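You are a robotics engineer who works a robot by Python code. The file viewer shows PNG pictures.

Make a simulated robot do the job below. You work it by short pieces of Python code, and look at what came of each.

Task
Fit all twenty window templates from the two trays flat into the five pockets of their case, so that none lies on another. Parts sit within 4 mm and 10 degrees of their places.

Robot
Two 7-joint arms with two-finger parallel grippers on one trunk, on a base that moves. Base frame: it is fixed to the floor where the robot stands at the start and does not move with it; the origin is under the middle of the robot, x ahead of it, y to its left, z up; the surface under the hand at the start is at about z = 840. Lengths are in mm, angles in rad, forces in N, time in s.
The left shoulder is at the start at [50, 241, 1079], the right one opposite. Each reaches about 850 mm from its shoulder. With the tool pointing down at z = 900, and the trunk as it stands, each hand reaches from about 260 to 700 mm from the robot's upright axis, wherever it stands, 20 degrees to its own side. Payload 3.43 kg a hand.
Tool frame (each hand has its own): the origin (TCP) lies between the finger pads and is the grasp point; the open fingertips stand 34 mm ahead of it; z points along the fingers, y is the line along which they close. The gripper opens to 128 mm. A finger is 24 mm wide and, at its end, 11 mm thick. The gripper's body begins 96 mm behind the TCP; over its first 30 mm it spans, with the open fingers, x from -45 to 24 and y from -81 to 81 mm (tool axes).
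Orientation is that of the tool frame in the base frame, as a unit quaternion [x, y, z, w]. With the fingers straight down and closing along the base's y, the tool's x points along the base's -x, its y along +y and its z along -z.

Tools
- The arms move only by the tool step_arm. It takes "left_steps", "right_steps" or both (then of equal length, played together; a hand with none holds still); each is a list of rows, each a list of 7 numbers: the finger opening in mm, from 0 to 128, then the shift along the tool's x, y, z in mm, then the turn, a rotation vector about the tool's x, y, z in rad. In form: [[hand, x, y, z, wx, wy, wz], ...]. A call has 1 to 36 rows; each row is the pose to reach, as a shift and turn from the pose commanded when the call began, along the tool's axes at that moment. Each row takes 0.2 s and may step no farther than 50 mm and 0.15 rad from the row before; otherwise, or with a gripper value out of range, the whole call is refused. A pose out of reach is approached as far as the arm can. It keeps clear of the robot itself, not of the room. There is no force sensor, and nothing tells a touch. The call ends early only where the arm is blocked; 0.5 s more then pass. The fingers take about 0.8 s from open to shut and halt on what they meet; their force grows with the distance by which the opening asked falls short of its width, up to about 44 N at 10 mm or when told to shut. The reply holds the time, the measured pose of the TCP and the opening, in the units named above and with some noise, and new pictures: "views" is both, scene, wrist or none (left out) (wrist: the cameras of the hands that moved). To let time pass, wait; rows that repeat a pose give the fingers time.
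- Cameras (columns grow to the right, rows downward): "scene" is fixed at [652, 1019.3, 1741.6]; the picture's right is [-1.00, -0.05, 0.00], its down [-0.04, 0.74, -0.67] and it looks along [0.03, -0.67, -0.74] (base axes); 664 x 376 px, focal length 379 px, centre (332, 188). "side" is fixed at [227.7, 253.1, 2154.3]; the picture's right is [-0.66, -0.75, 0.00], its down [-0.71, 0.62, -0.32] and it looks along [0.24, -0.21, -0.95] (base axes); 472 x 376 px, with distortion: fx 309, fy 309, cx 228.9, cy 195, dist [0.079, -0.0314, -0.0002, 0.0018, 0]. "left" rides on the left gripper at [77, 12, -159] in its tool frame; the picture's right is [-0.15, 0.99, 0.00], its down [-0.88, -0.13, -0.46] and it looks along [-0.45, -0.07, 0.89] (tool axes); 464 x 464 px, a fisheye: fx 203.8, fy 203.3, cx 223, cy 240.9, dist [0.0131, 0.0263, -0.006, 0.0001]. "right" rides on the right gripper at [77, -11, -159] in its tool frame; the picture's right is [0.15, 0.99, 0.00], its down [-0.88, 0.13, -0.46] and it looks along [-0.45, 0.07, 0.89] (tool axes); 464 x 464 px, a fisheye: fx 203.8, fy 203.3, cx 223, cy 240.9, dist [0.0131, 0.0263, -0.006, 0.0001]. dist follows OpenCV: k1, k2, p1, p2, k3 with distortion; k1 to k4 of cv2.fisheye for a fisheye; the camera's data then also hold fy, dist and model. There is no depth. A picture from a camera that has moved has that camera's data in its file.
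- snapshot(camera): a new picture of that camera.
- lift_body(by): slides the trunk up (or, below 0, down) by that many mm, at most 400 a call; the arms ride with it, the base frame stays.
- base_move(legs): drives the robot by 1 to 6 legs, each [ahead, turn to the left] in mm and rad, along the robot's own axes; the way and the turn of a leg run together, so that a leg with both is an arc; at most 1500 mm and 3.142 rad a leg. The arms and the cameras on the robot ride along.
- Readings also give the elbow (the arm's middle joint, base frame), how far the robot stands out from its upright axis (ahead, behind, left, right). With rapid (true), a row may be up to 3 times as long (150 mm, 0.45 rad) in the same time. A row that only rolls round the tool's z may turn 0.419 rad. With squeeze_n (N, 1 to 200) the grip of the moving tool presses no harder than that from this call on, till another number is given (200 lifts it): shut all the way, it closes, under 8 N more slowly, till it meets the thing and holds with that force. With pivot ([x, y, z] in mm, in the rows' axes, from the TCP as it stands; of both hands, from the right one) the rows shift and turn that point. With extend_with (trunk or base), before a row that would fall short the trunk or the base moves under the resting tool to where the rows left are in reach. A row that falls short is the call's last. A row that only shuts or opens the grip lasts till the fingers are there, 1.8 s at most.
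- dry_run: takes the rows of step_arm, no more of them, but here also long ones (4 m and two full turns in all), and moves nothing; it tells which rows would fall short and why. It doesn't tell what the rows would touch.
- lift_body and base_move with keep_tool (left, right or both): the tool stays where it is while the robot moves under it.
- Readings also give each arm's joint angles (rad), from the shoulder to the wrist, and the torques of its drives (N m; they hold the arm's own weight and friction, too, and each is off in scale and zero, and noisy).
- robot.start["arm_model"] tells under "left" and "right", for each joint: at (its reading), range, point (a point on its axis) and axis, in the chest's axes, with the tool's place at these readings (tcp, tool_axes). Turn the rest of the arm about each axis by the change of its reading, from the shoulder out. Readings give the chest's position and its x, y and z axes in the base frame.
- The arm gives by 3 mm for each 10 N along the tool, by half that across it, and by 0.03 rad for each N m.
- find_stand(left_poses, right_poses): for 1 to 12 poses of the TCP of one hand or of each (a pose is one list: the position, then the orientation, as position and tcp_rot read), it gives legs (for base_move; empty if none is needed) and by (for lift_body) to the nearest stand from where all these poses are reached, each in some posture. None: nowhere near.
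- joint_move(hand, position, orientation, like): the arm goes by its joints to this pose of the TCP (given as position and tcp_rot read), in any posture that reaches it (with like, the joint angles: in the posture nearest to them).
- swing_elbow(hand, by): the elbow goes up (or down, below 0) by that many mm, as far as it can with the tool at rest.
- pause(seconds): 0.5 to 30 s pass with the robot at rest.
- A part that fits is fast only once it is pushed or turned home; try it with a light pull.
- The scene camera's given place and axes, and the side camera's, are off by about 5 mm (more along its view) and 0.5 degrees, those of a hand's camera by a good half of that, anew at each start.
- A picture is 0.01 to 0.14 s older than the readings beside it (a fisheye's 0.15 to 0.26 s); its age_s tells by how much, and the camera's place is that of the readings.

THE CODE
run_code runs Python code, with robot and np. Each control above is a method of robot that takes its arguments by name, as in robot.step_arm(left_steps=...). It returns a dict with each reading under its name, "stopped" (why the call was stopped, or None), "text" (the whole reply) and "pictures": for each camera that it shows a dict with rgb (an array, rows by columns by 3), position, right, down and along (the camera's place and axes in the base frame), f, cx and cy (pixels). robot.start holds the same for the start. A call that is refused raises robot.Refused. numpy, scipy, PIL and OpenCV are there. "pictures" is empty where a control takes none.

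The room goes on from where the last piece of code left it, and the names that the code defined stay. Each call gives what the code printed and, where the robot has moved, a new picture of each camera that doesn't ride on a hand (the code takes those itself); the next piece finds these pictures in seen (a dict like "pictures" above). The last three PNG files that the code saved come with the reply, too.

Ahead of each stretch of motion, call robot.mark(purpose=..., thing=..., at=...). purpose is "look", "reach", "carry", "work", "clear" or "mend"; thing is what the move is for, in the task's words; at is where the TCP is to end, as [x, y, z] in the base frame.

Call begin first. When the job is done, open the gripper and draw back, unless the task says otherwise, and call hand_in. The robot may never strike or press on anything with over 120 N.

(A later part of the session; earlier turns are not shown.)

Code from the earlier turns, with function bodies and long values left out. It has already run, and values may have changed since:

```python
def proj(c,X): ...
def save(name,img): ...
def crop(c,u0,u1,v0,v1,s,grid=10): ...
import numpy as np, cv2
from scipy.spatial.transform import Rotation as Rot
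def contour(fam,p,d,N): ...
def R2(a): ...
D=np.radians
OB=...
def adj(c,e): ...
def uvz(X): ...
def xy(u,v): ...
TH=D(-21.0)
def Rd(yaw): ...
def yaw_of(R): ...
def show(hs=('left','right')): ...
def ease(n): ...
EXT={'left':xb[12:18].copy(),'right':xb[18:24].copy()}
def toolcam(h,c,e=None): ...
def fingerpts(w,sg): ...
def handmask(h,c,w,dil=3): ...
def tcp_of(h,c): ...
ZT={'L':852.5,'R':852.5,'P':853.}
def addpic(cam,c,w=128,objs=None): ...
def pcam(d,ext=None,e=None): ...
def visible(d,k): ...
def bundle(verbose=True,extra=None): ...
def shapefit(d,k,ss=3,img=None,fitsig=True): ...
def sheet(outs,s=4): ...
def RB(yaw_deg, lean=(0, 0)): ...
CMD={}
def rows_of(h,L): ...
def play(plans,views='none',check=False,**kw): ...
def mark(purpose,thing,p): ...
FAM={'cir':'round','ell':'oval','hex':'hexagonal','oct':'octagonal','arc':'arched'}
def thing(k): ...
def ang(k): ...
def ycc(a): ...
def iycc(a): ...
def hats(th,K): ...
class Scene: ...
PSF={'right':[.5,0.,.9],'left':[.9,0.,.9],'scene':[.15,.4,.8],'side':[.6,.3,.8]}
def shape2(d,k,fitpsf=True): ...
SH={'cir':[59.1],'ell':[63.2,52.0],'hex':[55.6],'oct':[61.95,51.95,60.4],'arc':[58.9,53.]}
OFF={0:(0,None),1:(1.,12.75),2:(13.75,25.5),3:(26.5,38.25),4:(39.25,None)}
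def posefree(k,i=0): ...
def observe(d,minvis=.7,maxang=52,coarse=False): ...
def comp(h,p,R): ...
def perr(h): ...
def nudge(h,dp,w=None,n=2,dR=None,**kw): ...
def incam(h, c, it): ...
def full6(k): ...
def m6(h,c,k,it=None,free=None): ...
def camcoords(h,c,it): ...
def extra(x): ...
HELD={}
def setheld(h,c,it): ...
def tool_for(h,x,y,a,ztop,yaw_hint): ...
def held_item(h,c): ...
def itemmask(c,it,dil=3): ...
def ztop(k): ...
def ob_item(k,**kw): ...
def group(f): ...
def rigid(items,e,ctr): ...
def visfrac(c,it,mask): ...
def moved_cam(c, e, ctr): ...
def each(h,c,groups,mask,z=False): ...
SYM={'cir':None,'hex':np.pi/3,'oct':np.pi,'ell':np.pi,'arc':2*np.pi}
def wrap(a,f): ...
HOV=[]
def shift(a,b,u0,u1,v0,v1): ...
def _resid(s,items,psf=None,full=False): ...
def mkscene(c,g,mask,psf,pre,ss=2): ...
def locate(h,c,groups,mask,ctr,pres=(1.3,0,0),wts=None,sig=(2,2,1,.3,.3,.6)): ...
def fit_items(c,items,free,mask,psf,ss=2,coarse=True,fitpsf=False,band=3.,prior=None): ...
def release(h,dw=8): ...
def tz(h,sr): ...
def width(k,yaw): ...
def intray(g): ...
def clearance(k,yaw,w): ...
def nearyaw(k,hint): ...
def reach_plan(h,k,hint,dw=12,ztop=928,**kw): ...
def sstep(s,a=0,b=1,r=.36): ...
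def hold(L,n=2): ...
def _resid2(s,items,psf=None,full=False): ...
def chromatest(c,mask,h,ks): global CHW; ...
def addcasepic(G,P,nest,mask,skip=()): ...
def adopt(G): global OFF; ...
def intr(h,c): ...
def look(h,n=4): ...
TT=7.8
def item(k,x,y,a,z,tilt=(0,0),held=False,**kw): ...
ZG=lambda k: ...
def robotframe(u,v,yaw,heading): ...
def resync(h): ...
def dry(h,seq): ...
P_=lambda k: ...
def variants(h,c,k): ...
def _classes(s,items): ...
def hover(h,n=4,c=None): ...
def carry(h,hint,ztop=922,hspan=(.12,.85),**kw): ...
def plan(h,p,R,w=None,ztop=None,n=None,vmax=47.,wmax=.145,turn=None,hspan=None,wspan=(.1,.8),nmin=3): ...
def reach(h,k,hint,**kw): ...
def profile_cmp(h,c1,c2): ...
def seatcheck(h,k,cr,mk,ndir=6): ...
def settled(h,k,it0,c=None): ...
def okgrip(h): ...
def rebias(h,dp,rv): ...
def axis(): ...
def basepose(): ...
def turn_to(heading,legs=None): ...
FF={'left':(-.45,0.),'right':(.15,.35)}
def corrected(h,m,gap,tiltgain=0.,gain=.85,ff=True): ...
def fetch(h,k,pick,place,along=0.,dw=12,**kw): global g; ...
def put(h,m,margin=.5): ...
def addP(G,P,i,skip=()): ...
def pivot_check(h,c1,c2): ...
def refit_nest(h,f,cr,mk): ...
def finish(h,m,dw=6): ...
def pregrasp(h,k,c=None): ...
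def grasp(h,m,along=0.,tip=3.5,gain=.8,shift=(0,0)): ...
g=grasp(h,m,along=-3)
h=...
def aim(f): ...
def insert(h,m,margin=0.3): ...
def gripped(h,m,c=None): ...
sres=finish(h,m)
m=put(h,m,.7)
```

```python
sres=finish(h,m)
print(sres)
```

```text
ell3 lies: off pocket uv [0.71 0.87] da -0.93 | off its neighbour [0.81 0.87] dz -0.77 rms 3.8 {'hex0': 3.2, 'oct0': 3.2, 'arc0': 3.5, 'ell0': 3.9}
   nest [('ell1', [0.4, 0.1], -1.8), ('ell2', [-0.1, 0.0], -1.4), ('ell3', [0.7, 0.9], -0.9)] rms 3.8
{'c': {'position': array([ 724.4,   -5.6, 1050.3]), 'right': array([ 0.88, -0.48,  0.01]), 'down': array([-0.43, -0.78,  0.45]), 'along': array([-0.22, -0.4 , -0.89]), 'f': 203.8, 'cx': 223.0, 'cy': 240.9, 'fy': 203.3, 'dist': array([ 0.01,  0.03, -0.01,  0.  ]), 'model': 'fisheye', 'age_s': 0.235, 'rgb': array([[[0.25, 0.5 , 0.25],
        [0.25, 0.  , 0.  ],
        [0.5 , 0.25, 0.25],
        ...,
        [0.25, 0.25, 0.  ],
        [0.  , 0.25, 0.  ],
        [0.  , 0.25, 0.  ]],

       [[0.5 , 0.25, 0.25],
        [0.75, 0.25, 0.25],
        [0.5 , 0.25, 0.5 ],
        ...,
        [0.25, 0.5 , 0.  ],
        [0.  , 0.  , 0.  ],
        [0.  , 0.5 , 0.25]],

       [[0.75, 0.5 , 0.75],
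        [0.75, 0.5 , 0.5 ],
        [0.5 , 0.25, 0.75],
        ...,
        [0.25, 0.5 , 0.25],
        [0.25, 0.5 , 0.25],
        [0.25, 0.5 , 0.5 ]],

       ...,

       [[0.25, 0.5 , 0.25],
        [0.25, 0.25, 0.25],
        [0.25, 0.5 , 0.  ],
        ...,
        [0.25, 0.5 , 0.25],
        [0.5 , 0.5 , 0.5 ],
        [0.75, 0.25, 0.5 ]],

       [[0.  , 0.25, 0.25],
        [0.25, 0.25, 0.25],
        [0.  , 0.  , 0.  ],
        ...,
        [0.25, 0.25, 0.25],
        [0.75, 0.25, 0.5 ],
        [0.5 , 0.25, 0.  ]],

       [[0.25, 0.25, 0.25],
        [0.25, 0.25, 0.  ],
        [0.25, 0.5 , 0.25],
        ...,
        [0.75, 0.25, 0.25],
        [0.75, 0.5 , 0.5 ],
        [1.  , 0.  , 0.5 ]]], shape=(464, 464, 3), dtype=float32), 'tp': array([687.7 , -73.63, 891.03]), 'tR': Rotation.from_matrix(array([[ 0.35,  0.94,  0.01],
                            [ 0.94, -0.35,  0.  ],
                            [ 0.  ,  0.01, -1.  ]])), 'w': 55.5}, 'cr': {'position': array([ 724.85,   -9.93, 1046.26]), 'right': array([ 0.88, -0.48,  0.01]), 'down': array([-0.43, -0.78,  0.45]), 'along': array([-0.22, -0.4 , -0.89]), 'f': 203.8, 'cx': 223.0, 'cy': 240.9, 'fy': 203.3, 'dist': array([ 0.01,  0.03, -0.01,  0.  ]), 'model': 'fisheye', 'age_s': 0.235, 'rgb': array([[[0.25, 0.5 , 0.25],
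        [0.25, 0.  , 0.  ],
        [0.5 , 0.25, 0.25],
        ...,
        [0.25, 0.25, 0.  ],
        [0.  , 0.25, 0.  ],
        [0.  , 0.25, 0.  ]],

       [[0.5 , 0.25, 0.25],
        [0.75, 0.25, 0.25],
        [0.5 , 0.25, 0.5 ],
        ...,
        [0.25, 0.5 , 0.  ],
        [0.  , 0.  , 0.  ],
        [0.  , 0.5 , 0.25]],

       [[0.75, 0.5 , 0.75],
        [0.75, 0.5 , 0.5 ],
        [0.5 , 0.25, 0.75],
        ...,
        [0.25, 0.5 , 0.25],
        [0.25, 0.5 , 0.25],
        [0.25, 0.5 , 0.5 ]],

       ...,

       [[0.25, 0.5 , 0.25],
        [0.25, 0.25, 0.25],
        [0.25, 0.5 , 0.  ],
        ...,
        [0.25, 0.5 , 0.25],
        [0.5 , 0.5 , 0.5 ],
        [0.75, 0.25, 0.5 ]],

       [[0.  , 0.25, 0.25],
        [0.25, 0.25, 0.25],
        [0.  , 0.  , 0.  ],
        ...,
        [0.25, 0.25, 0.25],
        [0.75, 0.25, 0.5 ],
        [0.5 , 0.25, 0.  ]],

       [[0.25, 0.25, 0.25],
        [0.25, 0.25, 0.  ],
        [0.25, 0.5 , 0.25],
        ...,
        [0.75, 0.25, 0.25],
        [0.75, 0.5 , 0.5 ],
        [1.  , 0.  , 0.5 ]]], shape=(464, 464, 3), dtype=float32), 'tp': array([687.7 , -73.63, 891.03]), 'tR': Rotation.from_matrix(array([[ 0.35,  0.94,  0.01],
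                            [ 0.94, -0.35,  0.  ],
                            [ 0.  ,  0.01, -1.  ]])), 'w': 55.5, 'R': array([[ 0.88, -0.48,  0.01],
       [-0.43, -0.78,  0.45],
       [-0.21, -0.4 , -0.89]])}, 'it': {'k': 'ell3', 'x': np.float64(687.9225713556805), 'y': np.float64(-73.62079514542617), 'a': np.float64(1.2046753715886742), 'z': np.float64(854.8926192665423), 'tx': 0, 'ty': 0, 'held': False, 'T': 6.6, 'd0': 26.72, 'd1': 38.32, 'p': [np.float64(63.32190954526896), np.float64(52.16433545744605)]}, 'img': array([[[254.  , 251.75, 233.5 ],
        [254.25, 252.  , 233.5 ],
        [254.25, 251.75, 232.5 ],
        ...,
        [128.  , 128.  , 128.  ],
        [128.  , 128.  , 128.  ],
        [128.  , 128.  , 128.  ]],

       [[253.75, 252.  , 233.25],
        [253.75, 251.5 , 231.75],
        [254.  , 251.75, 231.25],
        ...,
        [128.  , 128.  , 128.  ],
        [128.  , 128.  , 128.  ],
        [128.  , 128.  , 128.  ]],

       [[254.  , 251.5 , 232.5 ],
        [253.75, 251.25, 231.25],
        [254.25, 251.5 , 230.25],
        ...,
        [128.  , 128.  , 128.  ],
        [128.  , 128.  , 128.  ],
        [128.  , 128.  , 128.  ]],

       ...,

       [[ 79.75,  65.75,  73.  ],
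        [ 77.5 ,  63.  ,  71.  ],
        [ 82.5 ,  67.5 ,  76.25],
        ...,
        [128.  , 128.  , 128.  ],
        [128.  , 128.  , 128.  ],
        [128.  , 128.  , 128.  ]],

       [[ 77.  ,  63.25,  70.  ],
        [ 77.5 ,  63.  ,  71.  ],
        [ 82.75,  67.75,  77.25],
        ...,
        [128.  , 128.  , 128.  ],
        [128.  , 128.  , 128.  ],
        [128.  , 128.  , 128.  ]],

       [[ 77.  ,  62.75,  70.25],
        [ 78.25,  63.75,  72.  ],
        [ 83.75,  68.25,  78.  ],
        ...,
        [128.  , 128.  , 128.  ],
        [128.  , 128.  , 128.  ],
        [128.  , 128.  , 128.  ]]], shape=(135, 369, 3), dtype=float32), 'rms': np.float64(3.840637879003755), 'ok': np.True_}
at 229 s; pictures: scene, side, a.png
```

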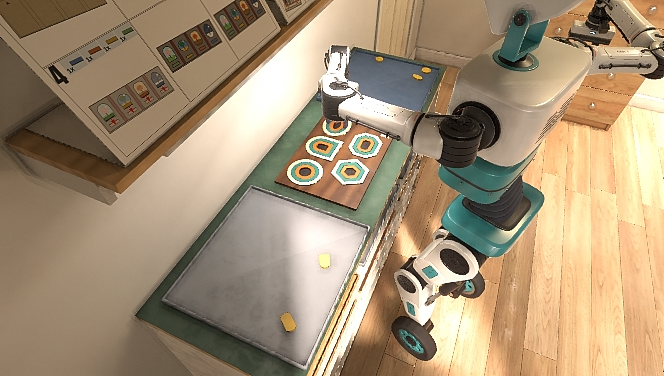

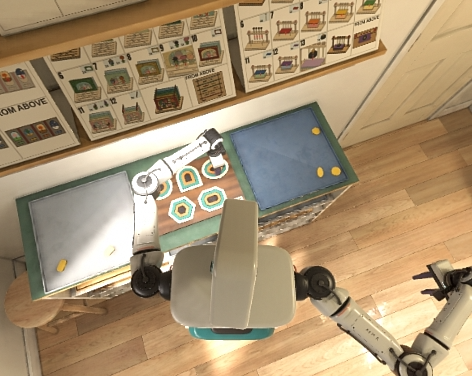

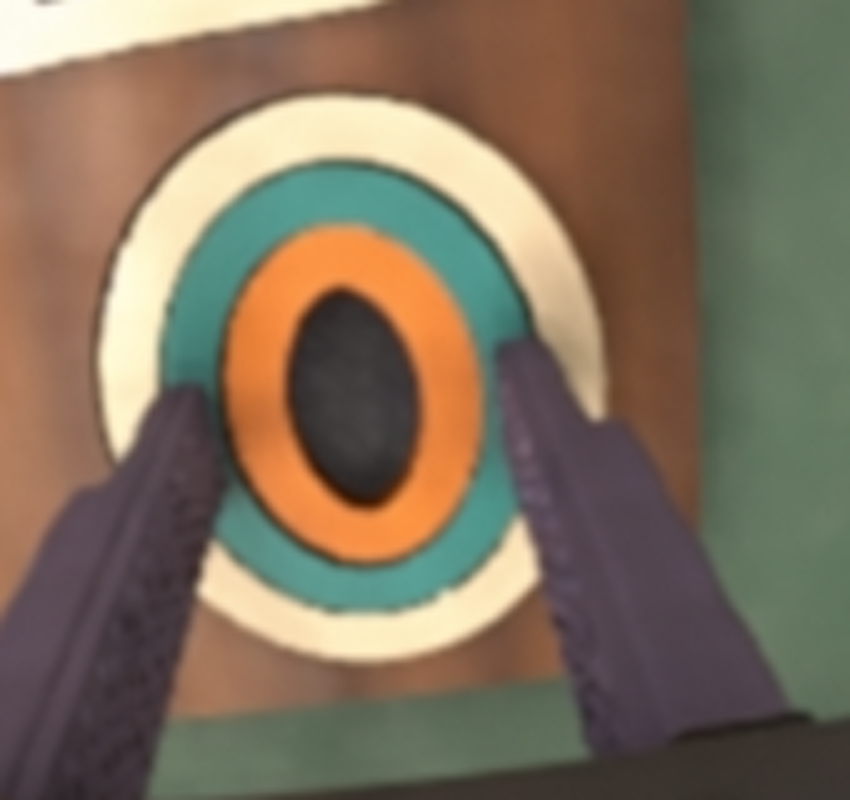

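```python
import inspect
print(SH)
for k,y in [('oct4',-35),('arc4',-58.8),('ell4',-19),('cir4',0),('hex4',-72.4)]:
    print(k,uvz(np.r_[OB[k][:2],0]).round(1),'angle',round(np.degrees(OB[k][2]-TH),1),'width',width(k,y),'length',width(k,y+90),clearance(k,y,width(k,y)+12))
```

```text
{'cir': [np.float64(58.968540726930556)], 'ell': [np.float64(63.32190954526896), np.float64(52.16433545744605)], 'hex': [np.float64(55.66351904403407)], 'oct': [np.float64(62.240636133540484), np.float64(52.17033368454688), np.float64(60.61628833175735)], 'arc': [np.float64(59.188569646471876), np.float64(53.21249450884772)]}
oct4 [481.2 897.    0. ] angle -34.9 width 25.911310767075165 length 46.00986945949641 ('rim', 43.6)
arc4 [472.  710.3   0. ] angle 121.2 width 27.94319712435412 length 39.88701451315259 ('rim', 36.3)
ell4 [ 487.9 -259.1    0. ] angle -19.0 width 25.83002281103426 length 48.13801102221779 ('cir4', 20.3)
cir4 [ 468.1 -326.3    0. ] angle 21.0 width 39.43708148178534 length 39.43708148178534 ('rim', -7.0)
hex4 [ 684.1 -330.1    0. ] angle 107.6 width 32.83916301282915 length 37.764429948584734 ('rim', 4.4)
at 229 s; pictures: none, as the robot has not moved
```

```python
h='left'; m=fetch(h,'oct4',-35,-90)
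```

```text
oct4 yaw -34.9 open 37.8 clear ('rim', 43.6)
rows 25
oct4 part off uv [ 2.62 -0.35] da -1.30 tips over floor 18.33 (picture 18.29 reading 18.38 cmd 18.30; own size dz -2.27) lean [1.5 2.7] rms 3.9 e [ 1.78  0.42 -0.09  0.01  0.   -0.42] {'oct4': 4.0}
oct4 held: opening 24.9 expected 26.6 in tool [-1.17  0.48 29.73] stands out 3.53 (own 3.36 tray 3.80 reading 3.86 cmd 3.25) rms 3.7 0 size [0.34] angle in hand -1.50
yaw -88.5 rows 24
oct4 off uv [-1.71  0.77] da -1.79 gap 2.48 tilt [-1.  4.] | moved in hand [ 0.46 -0.76] free fit dz 0.82 tilt [ 53. -47.] rms 6.5
   target moved [-0.2   0.17] -0.03 cam e [ 1.91  0.12  0.64 -0.21 -0.29  0.3 ] {'cir0': 3.4, 'ell0': 3.4, 'hex0': 2.7, 'oct0': 4.4, 'arc0': 3.8} tool-cmd [-1.16  0.49 -1.52] [ 0.3 -0.6  2.2]
   edge shift in hand, near and far end: [-1.95  0.55]
left uvz [533.37 239.02 898.  ] yaw -88.12 lean [2.8 0.6] w 24.8 q [ 1.49  0.48 -1.69  1.83  1.45 -1.44  0.17]
t 241.2 base [216.6, 240.6, -0.724] chest [217.2, 243.1, 1200.2] [0.0, 0.0, 1.0]
at 241 s; pictures: scene, side, b.png
```

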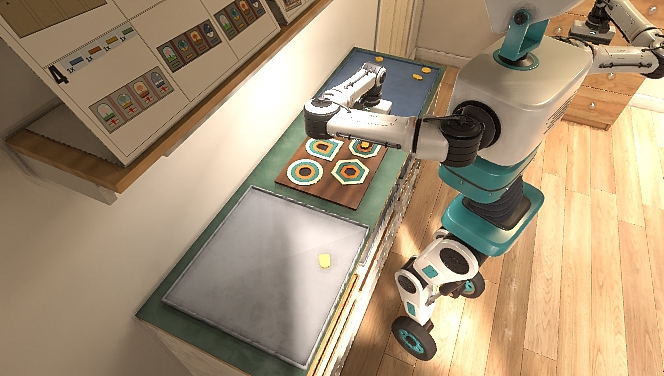

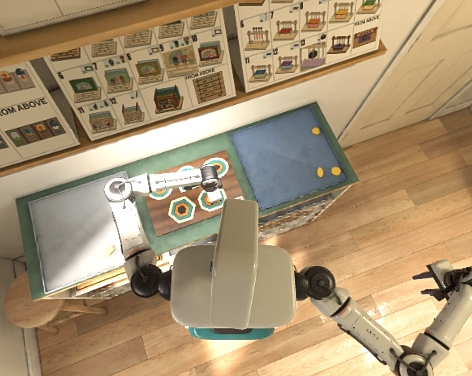

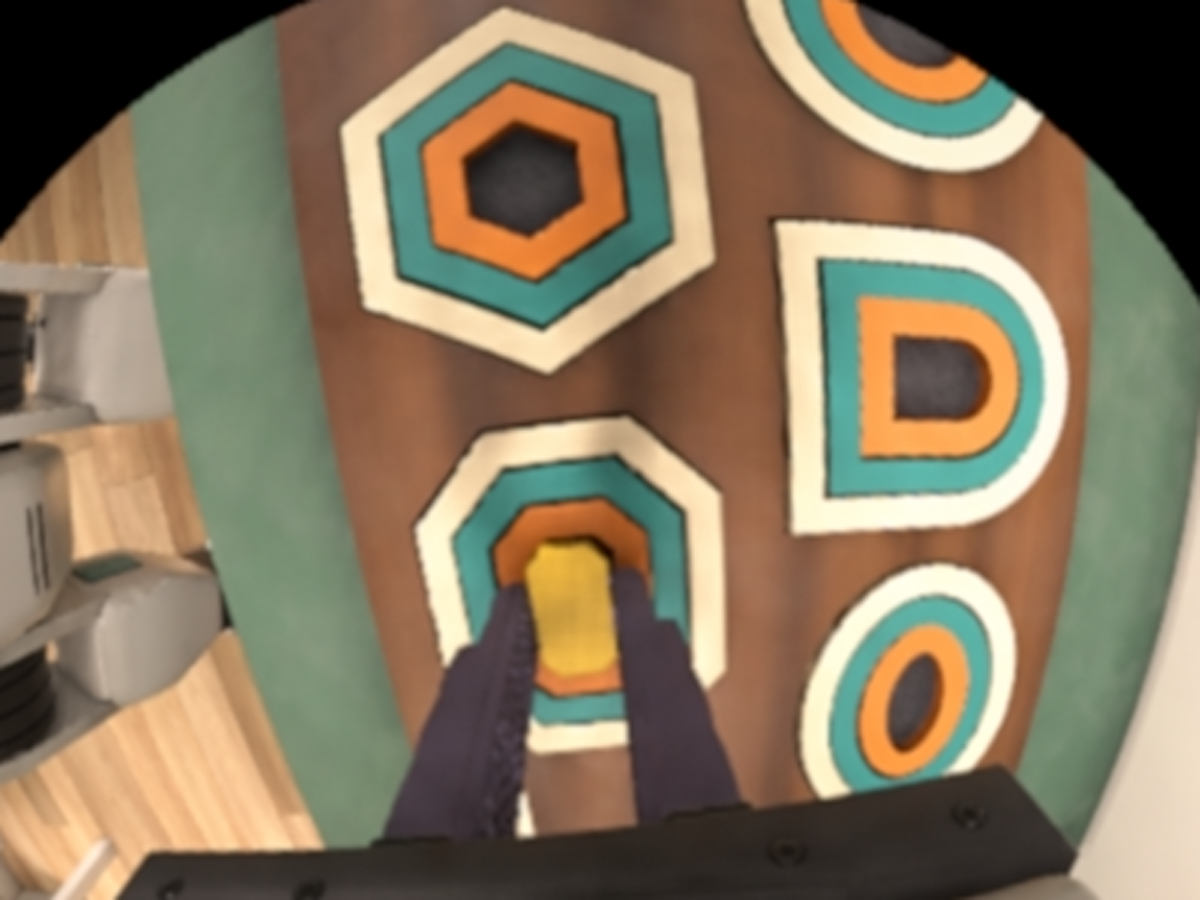

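```python
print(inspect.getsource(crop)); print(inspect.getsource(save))
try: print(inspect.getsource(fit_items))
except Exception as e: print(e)
a=crop(g['c'],180,260,185,265,8,0); b=crop(m['c'],180,260,185,265,8,0)
print(type(a), getattr(a,'shape',None))
save('a.png',np.concatenate([np.array(a),np.array(b)],1))
im=np.clip(m['img'],0,255).astype(np.uint8); print(im.shape)
import cv2
save('b.png',cv2.resize(im,None,fx=4,fy=4,interpolation=cv2.INTER_CUBIC))
```

```text
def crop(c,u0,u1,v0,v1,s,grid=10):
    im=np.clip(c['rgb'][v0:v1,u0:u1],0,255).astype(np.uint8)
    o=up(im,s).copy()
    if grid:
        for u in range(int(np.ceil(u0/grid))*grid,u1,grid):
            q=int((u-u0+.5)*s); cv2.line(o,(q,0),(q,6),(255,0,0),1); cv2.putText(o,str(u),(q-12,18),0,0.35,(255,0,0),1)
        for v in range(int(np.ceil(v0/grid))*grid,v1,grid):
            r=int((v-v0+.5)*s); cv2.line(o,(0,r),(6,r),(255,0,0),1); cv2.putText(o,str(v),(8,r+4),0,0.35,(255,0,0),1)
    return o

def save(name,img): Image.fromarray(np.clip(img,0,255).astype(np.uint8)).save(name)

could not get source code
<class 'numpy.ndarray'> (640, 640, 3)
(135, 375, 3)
at 241 s; pictures: a.png, b.png
```

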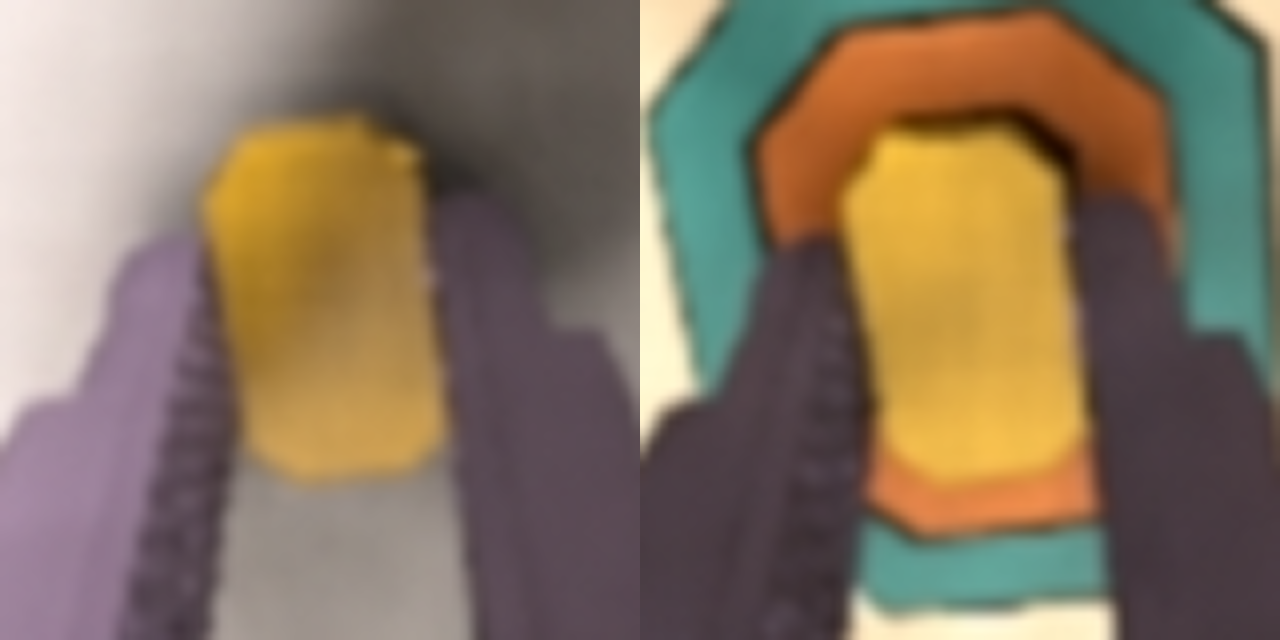

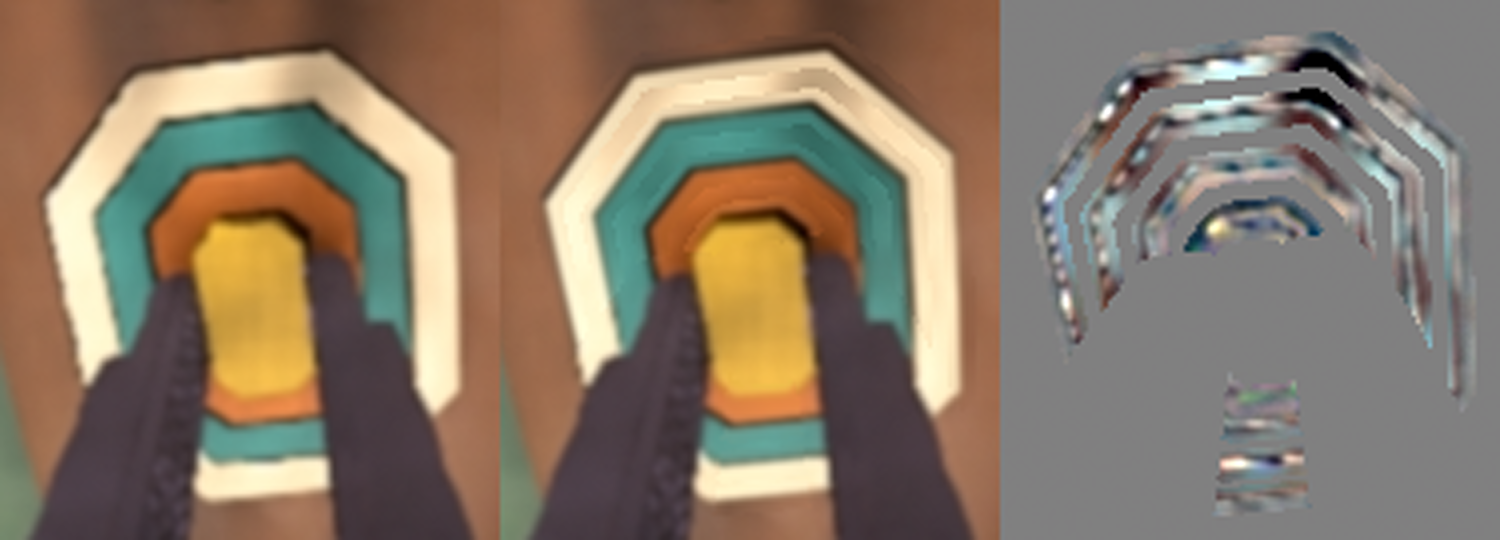

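```python
for hh,k,cm,mm in HOV[-26:]:
    if 'tp' not in mm: continue
    it=mm['it']; X=mm['tR'].inv().apply(np.array([it['x'],it['y'],it['z']])-mm['tp'])
    s=min(SYM[k[:3]] or np.pi,np.pi)
    print(hh,k,X.round(2),'ang %.2f'%np.degrees((it['a']-yaw_of(mm['tR'])+s/2)%s-s/2),'gap %.2f'%mm['gap'],'off',(mm['off']@R2(TH)).round(2),'d0 %.2f'%it['d0'])
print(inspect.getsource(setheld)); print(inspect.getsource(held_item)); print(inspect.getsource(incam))
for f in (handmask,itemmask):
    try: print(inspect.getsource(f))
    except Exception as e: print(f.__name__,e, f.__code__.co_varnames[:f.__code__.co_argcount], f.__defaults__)
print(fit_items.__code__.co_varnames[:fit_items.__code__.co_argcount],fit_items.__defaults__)
```

```text
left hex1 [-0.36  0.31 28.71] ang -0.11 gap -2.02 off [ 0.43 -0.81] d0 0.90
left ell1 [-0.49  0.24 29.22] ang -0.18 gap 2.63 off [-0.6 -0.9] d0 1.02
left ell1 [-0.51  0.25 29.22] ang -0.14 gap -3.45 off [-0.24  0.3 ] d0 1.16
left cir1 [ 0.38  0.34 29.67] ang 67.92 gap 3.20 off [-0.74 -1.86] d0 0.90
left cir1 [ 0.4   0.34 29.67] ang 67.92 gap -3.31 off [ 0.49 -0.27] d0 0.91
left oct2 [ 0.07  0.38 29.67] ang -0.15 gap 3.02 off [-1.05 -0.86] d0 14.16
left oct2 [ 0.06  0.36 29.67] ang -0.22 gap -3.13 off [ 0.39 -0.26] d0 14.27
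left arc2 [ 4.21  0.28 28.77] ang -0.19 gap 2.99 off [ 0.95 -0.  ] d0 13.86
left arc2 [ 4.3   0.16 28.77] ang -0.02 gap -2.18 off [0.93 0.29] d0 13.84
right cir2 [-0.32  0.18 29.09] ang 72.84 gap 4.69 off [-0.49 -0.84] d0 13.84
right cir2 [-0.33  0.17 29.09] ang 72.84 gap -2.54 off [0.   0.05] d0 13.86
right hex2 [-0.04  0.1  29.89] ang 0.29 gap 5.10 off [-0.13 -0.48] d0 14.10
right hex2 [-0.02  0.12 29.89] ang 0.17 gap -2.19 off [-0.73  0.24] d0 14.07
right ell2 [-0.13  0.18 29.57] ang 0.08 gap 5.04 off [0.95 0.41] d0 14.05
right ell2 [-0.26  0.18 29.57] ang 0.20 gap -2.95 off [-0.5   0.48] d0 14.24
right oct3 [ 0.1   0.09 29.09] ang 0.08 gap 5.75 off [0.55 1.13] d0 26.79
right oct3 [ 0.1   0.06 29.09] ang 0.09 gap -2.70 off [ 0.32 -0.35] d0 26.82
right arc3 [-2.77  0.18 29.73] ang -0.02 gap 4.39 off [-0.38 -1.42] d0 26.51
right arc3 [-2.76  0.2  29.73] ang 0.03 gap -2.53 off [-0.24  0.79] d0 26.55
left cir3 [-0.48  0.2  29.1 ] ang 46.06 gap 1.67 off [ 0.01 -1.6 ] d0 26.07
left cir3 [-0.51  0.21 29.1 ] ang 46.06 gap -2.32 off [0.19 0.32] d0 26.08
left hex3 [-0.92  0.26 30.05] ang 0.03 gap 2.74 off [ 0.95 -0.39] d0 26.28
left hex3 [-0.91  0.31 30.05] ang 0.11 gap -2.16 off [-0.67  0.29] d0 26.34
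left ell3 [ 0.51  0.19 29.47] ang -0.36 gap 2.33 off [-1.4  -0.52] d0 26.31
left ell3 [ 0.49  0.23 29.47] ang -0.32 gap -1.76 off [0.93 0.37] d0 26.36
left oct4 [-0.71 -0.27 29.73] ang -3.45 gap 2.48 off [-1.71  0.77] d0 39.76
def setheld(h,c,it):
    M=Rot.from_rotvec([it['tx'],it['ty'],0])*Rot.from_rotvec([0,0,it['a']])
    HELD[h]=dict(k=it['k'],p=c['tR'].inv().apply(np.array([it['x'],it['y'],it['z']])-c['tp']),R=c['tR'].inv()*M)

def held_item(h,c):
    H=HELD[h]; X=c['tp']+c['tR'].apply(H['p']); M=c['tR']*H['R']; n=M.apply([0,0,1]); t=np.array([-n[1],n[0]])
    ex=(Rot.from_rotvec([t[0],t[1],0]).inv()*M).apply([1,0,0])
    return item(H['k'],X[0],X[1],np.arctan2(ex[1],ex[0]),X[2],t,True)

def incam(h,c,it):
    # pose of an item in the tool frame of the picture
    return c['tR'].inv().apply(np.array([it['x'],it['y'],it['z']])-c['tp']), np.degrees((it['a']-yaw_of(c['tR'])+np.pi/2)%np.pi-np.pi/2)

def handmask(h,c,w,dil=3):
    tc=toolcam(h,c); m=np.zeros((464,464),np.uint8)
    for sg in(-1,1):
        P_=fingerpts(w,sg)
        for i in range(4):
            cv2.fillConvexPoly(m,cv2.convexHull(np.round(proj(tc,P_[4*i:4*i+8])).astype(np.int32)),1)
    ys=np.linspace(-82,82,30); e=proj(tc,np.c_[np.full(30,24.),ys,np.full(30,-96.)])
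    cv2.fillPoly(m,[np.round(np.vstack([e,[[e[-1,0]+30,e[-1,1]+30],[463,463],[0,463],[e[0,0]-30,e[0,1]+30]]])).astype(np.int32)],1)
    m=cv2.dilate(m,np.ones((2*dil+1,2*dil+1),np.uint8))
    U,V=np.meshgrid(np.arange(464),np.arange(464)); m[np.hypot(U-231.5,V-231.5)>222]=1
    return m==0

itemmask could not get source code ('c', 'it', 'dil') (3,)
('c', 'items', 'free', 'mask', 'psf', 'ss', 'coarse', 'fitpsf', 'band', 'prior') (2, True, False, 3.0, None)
at 241 s; pictures: none, as the robot has not moved
```

```python
Y0={'left':.26,'right':.15}; A0={'left':-.12,'right':.1}
OFF[4]=(39.4,None)
def square_up(h):
    H=HELD[h]; k=H['k']; H['p'][1]=Y0[h]
    if k[:3]!='cir':
        c=dict(tp=np.zeros(3),tR=Rd(0)); it=held_item(h,c); s=min(SYM[k[:3]],np.pi)
        it['a']-=(it['a']-0+s/2)%s-s/2-D(A0[h]); setheld(h,c,it)
def hover4(h,n=4,c=None):
    c=c or look(h,n); k=HELD[h]['k']; f=k[:3]; cc=adj(c,EXT[h]); hi=held_item(h,c); mk=handmask(h,c,c['w'],2)
    tg,zr=aim(f); ctr=np.r_[tg[:2],ZT['P']]
    cr,e,sd,used=locate(h,cc,[group(g) for g in FAM],mk&itemmask(cc,hi,2),ctr,wts={f+'0':2.})
    Rr=Rot.from_rotvec(e[3:]*.01).inv(); X=Rr.apply(np.array([hi['x'],hi['y'],hi['z']])-ctr-e[:3])+ctr
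    it=dict(hi,x=X[0],y=X[1],z=X[2],a=hi['a']-e[5]*.01,tx=hi['tx']-e[3]*.01,ty=hi['ty']-e[4]*.01)
    g=group(f); i=len(g)
    fr=[(i,'x'),(i,'y'),(i,'d0')]; n0=len(fr); fr+=posefree(k,i-1); pr={j:.5 for j in range(n0,len(fr))}
    o=fit_items(cr,g+[it],fr,mk,PSF[h],prior=pr,coarse=False); it2=dict(o['items'][-1]); tR=Rr*c['tR']
    q=o['items'][i-1]; dt=np.array([q['x'],q['y'],q['a']])-OB[q['k']]; tg=tg+dt
    mv=tR.inv().apply(np.array([it2['x'],it2['y'],it2['z']])-X); X2=X+tR.apply([.6*mv[0],0,0]); it2.update(x=X2[0],y=X2[1])
    m=dict(c=c,cr=cr,it=it2,off=X2[:2]-tg[:2],da=wrap(it2['a']-tg[2],f),gap=X2[2]-TT-zr,tilt=np.array([it2['tx'],it2['ty']]),img=o['img'],mask=mk&itemmask(cr,it2,2),e=e,tp=Rr.apply(c['tp']-ctr-e[:3])+ctr,tR=tR)
    print(k,'off uv',(m['off']@R2(TH)).round(2),'da %.2f gap %.2f'%(np.degrees(m['da']),m['gap']),'tilt',(m['tilt']*1000).round(1),'| fit moved in hand',mv[:2].round(2),'d0 %.2f'%it2['d0'],'rms %.1f'%o['rms'])
    print('   target moved',(dt[:2]@R2(TH)).round(2),'%.2f'%np.degrees(dt[2]),'cam e',e.round(2),used,'tool-cmd',uvz(m['tp']-CMD[h]['p']).round(2),((m['tR']*CMD[h]['R'].inv()).as_rotvec()*1000).round(1))
    HOV.append((h,k,CMD[h].copy(),m)); return m
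hover_ring=hover
def hover(h,n=4,c=None):
    if HELD[h]['k'][3]=='4': square_up(h); return hover4(h,n,c)
    return hover_ring(h,n,c)
m=hover(h); print(HELD[h]['p'])
def outline(c,it,img,u0,v0,s,col=(0,0,255),d=None):
    q,_,_=contour(it['k'][:3],SH[it['k'][:3]],OFF[int(it['k'][3])][0] if d is None else d,200)
    P=np.c_[q@R2(it['a']).T+[it['x'],it['y']],np.full(len(q),it['z'])]; uv=proj(c,P)
    for u,v in uv: cv2.circle(img,(int((u-u0+.5)*s),int((v-v0+.5)*s)),1,col,-1)
    return img
b=outline(m['cr'],m['it'],crop(m['c'],180,260,185,265,10,0),180,185,10)
save('a.png',b)
```

```text
oct4 off uv [-1.15  0.45] da 1.52 gap 2.49 tilt [-0.8  4.3] | fit moved in hand [0.25 0.17] d0 39.71 rms 6.5
   target moved [-0.2   0.19] -0.01 cam e [ 1.9   0.13  0.64 -0.23 -0.32  0.29] {'cir0': 3.5, 'ell0': 3.7, 'hex0': 2.7, 'oct0': 4.5, 'arc0': 4.1} tool-cmd [-1.13  0.48 -1.51] [ 0.5 -0.3  2.3]
[-1.17  0.26 29.73]
at 241 s; pictures: a.png
```

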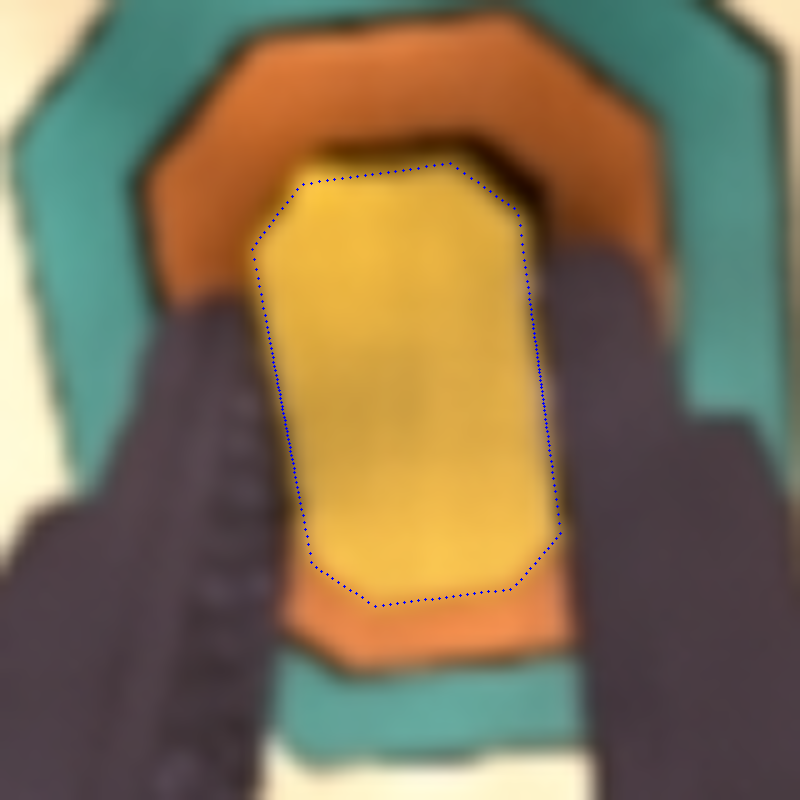

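```python
FF['left']=(0,0)
m['da']*=1.5
m=put(h,m,0.8)
save('a.png',outline(m['cr'],m['it'],crop(m['c'],170,270,175,275,8,0),170,175,8))
```

```text
oct4 off uv [0.18 0.67] da -0.11 gap -2.55 tilt [-1.1  4. ] | fit moved in hand [0.49 0.07] d0 39.55 rms 6.4
   target moved [-0.19  0.21] 0.25 cam e [ 0.43  0.44  0.54 -0.13 -0.24  0.29] {'cir0': 3.4, 'ell0': 3.6, 'hex0': 3.1, 'oct0': 4.3, 'arc0': 4.3} tool-cmd [-0.79  0.96 -1.34] [ 0.  -0.6  2.2]
   tips over rim 0.98
   edge shift in hand, near and far end: [-0.15  0.1 ]
entered
at 243 s; pictures: scene, side, a.png
```

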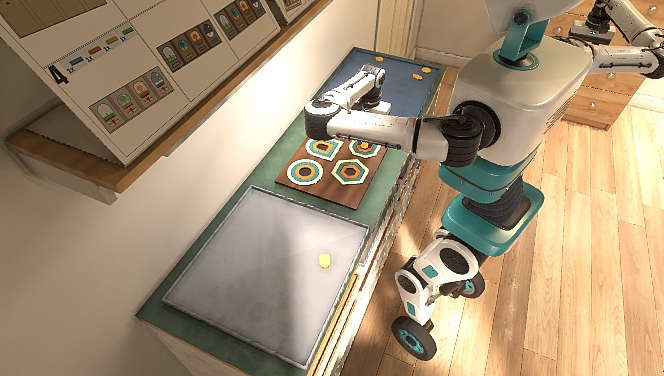

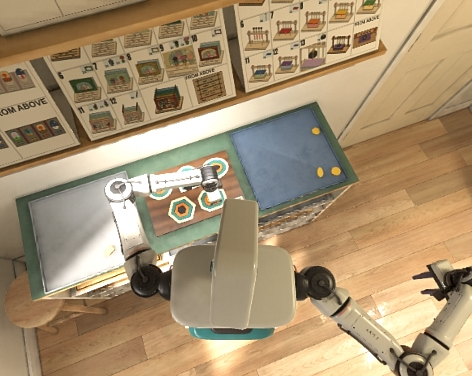

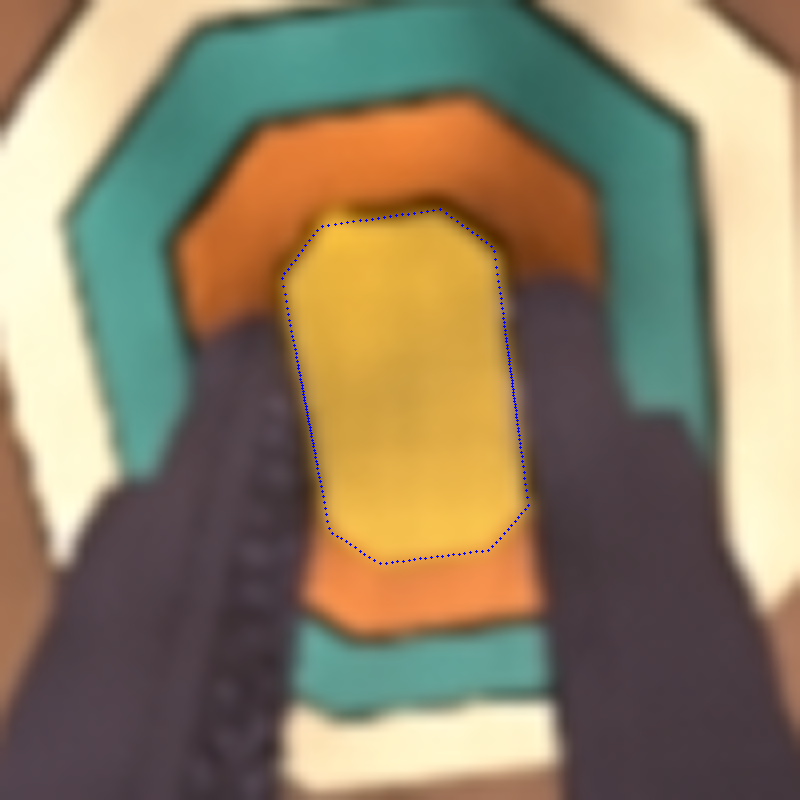

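```python
m_in=m
sres=finish(h,m,dw=8); print(sres['ok'])
a=outline(m_in['cr'],m_in['it'],crop(m_in['c'],170,270,175,275,7,0),170,175,7)
b=outline(sres['cr'],ob_item('oct4'),crop(sres['c'],170,270,175,275,7,0),170,175,7)
save('a.png',np.concatenate([a,b],1))
```

```text
oct4 lies: off pocket uv [ 0.46 -0.4 ] da 0.48 | off its neighbour [0.02 0.16] dz 0.20 rms 5.1 {'cir0': 3.5, 'ell0': 3.9, 'hex0': 3.1, 'arc0': 4.5, 'oct0': 4.1}
   nest [('oct1', [0.5, -0.4], 0.5), ('oct2', [-0.1, -0.7], 0.2), ('oct3', [0.5, -0.5], 0.6), ('oct4', [0.5, -0.4], 0.5)] rms 5.1
True
at 243 s; pictures: scene, side, a.png
```

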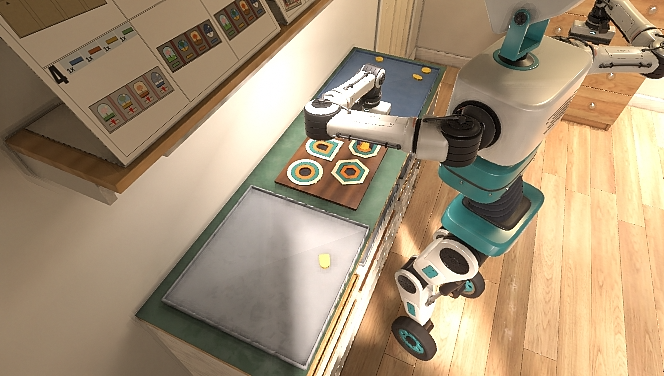

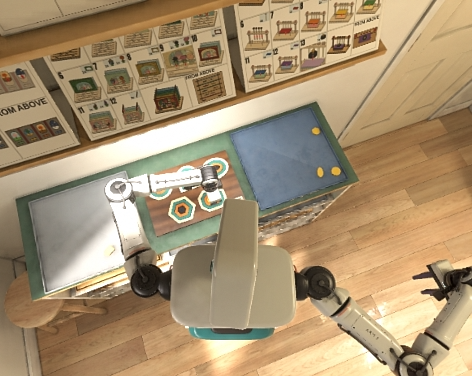

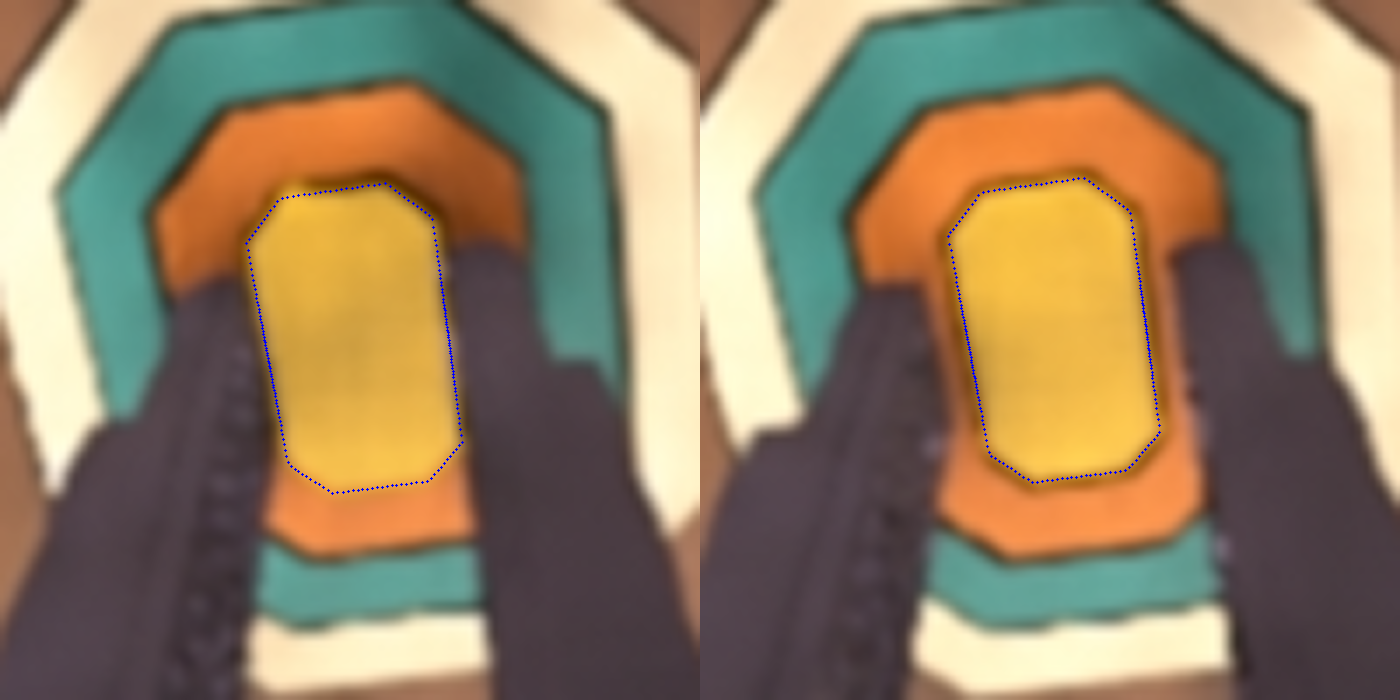

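```python
carry_ring=carry
def carry(h,hint,**kw):
    if HELD[h]['k'][3]=='4': square_up(h)
    return carry_ring(h,hint,**kw)
print(dry('left',[(xy(500,480),922,-75),(xy(472,710),905,-58.8),(xy(560,520),922,-120),(xy(665,307.5),898,-180)]))
m=reach(h,'arc4',-58.8,dw=14,ztop=922)
save('a.png',outline(m['cr'],m['it'],crop(m['c'],170,270,165,265,8,0),170,165,8))
save('b.png',crop(m['c'],0,464,0,464,2,0))
```

```text
every row is in reach
arc4 yaw -58.8 open 41.6 clear ('rim', 35.6)
rows 20
arc4 part off uv [1.53 0.26] da -1.12 tips over floor 17.50 (picture 16.33 reading 17.49 cmd 18.30; own size dz 6.09) lean [6.5 0.3] rms 3.4 e [ 0.31  0.62  0.91 -0.    0.    0.07] {'arc4': 3.4}
at 247 s; pictures: scene, side, a.png, b.png
```

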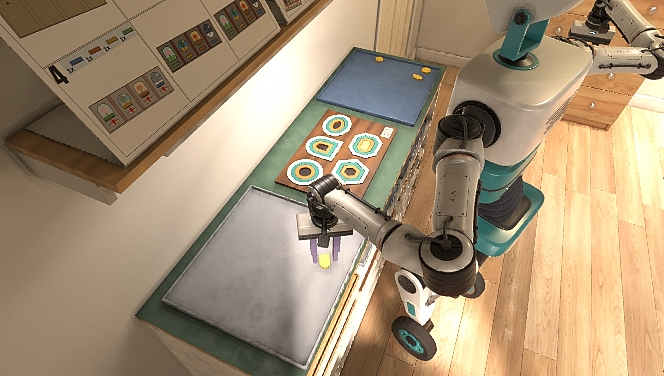

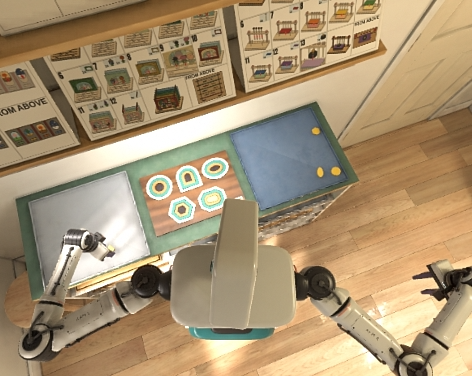

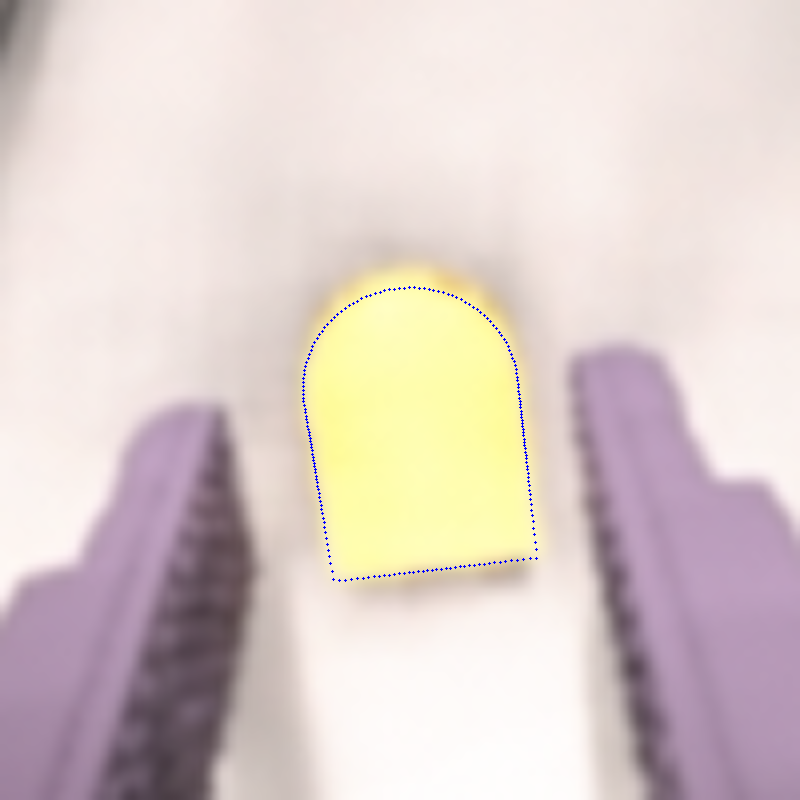

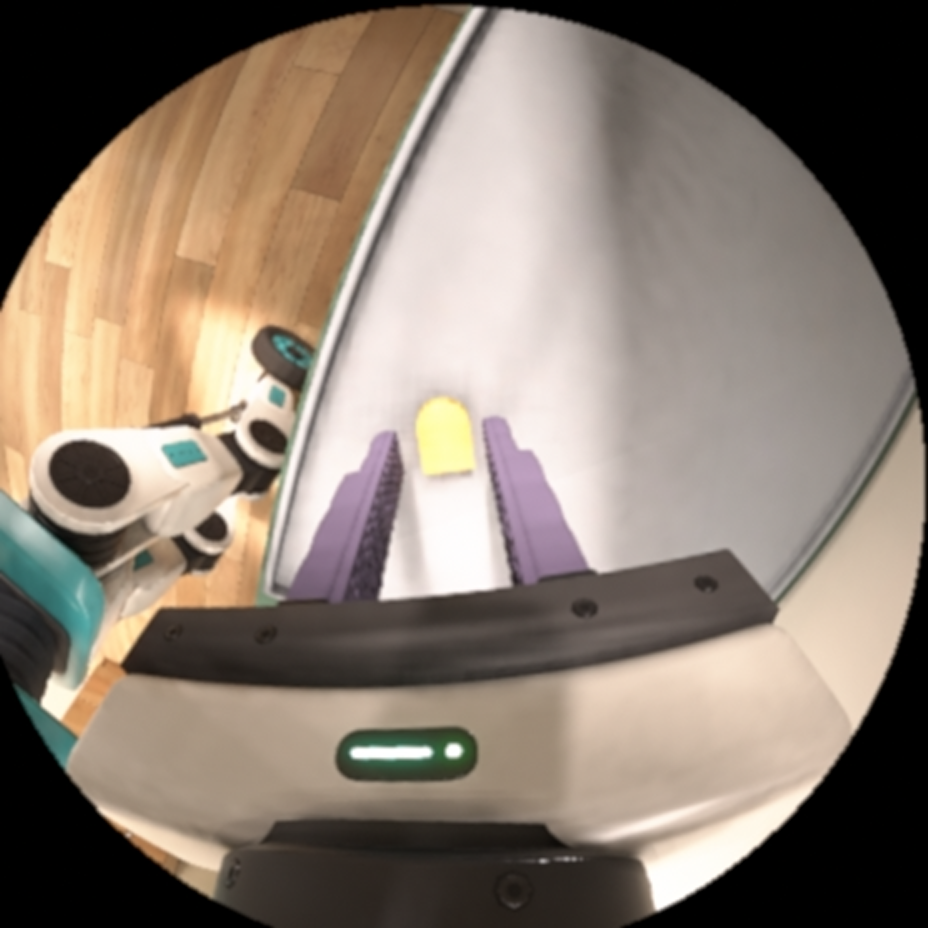

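```python
m['tip']=17.8
g=grasp(h,m,along=-3); print(okgrip(h))
square_up(h); print(HELD[h]['p'])
cc=adj(g['c'],EXT[h])
save('a.png',outline(cc,held_item(h,g['c']),crop(g['c'],170,270,175,275,8,0),170,175,8))
```

```text
arc4 held: opening 27.0 expected 28.0 in tool [ 2.3   0.   29.55] stands out 3.35 (own 3.23 tray 3.67 reading 3.42 cmd 3.25) rms 3.0 0 size [-0.39] angle in hand -0.50
True
[ 2.3   0.26 29.55]
at 250 s; pictures: scene, side, a.png
```

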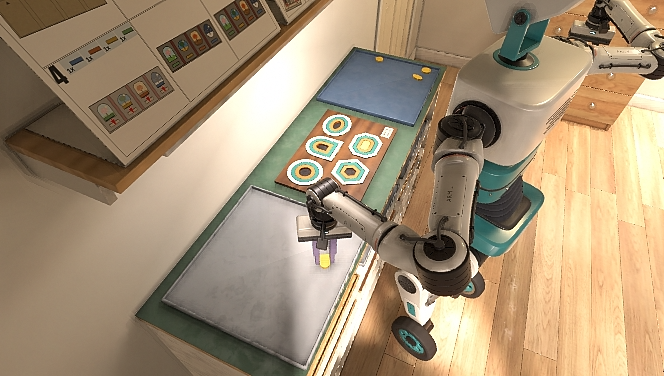

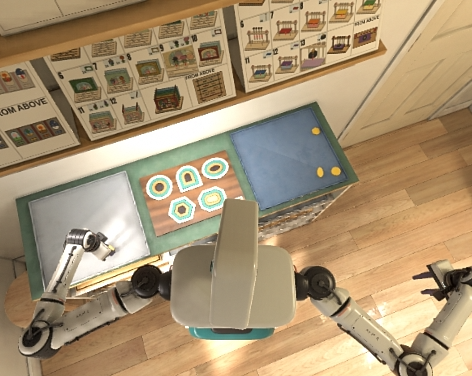

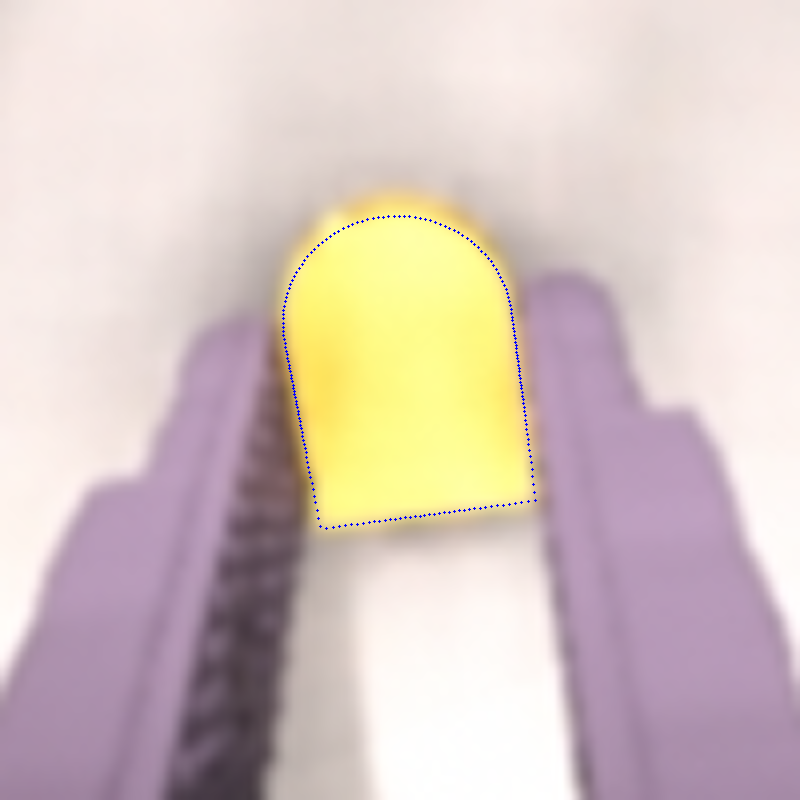

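```python
m=carry(h,-180); pivot_check(h,g['c'],m['c']); show([h])
save('a.png',outline(m['cr'],m['it'],crop(m['c'],170,270,175,275,8,0),170,175,8))
save('b.png',crop(m['c'],30,430,20,420,2,0))
```

```text
yaw 179.8 rows 24
arc4 off uv [0.6  0.51] da 0.09 gap 2.98 tilt [ 5.8 -7.7] | fit moved in hand [0.18 0.16] d0 39.25 rms 4.4
   target moved [ 0.04 -0.08] -0.00 cam e [ 1.67  1.27 -0.13  0.17 -0.21  0.07] {'cir0': 3.6, 'ell0': 3.8, 'arc0': 3.9} tool-cmd [ 0.38  0.39 -1.03] [-0.6 -5.3  1.6]
   edge shift in hand, near and far end: [0.4 0.2]
left uvz [666.44 309.81 898.  ] yaw 180.02 lean [5.5 3.1] w 26.9 q [ 1.49  0.64 -1.67  1.51  1.51 -1.42 -1.9 ]
t 254.5 base [216.6, 240.6, -0.724] chest [218.3, 243.6, 1202.0] [0.0, 0.0, 1.0]
at 255 s; pictures: scene, side, a.png, b.png
```

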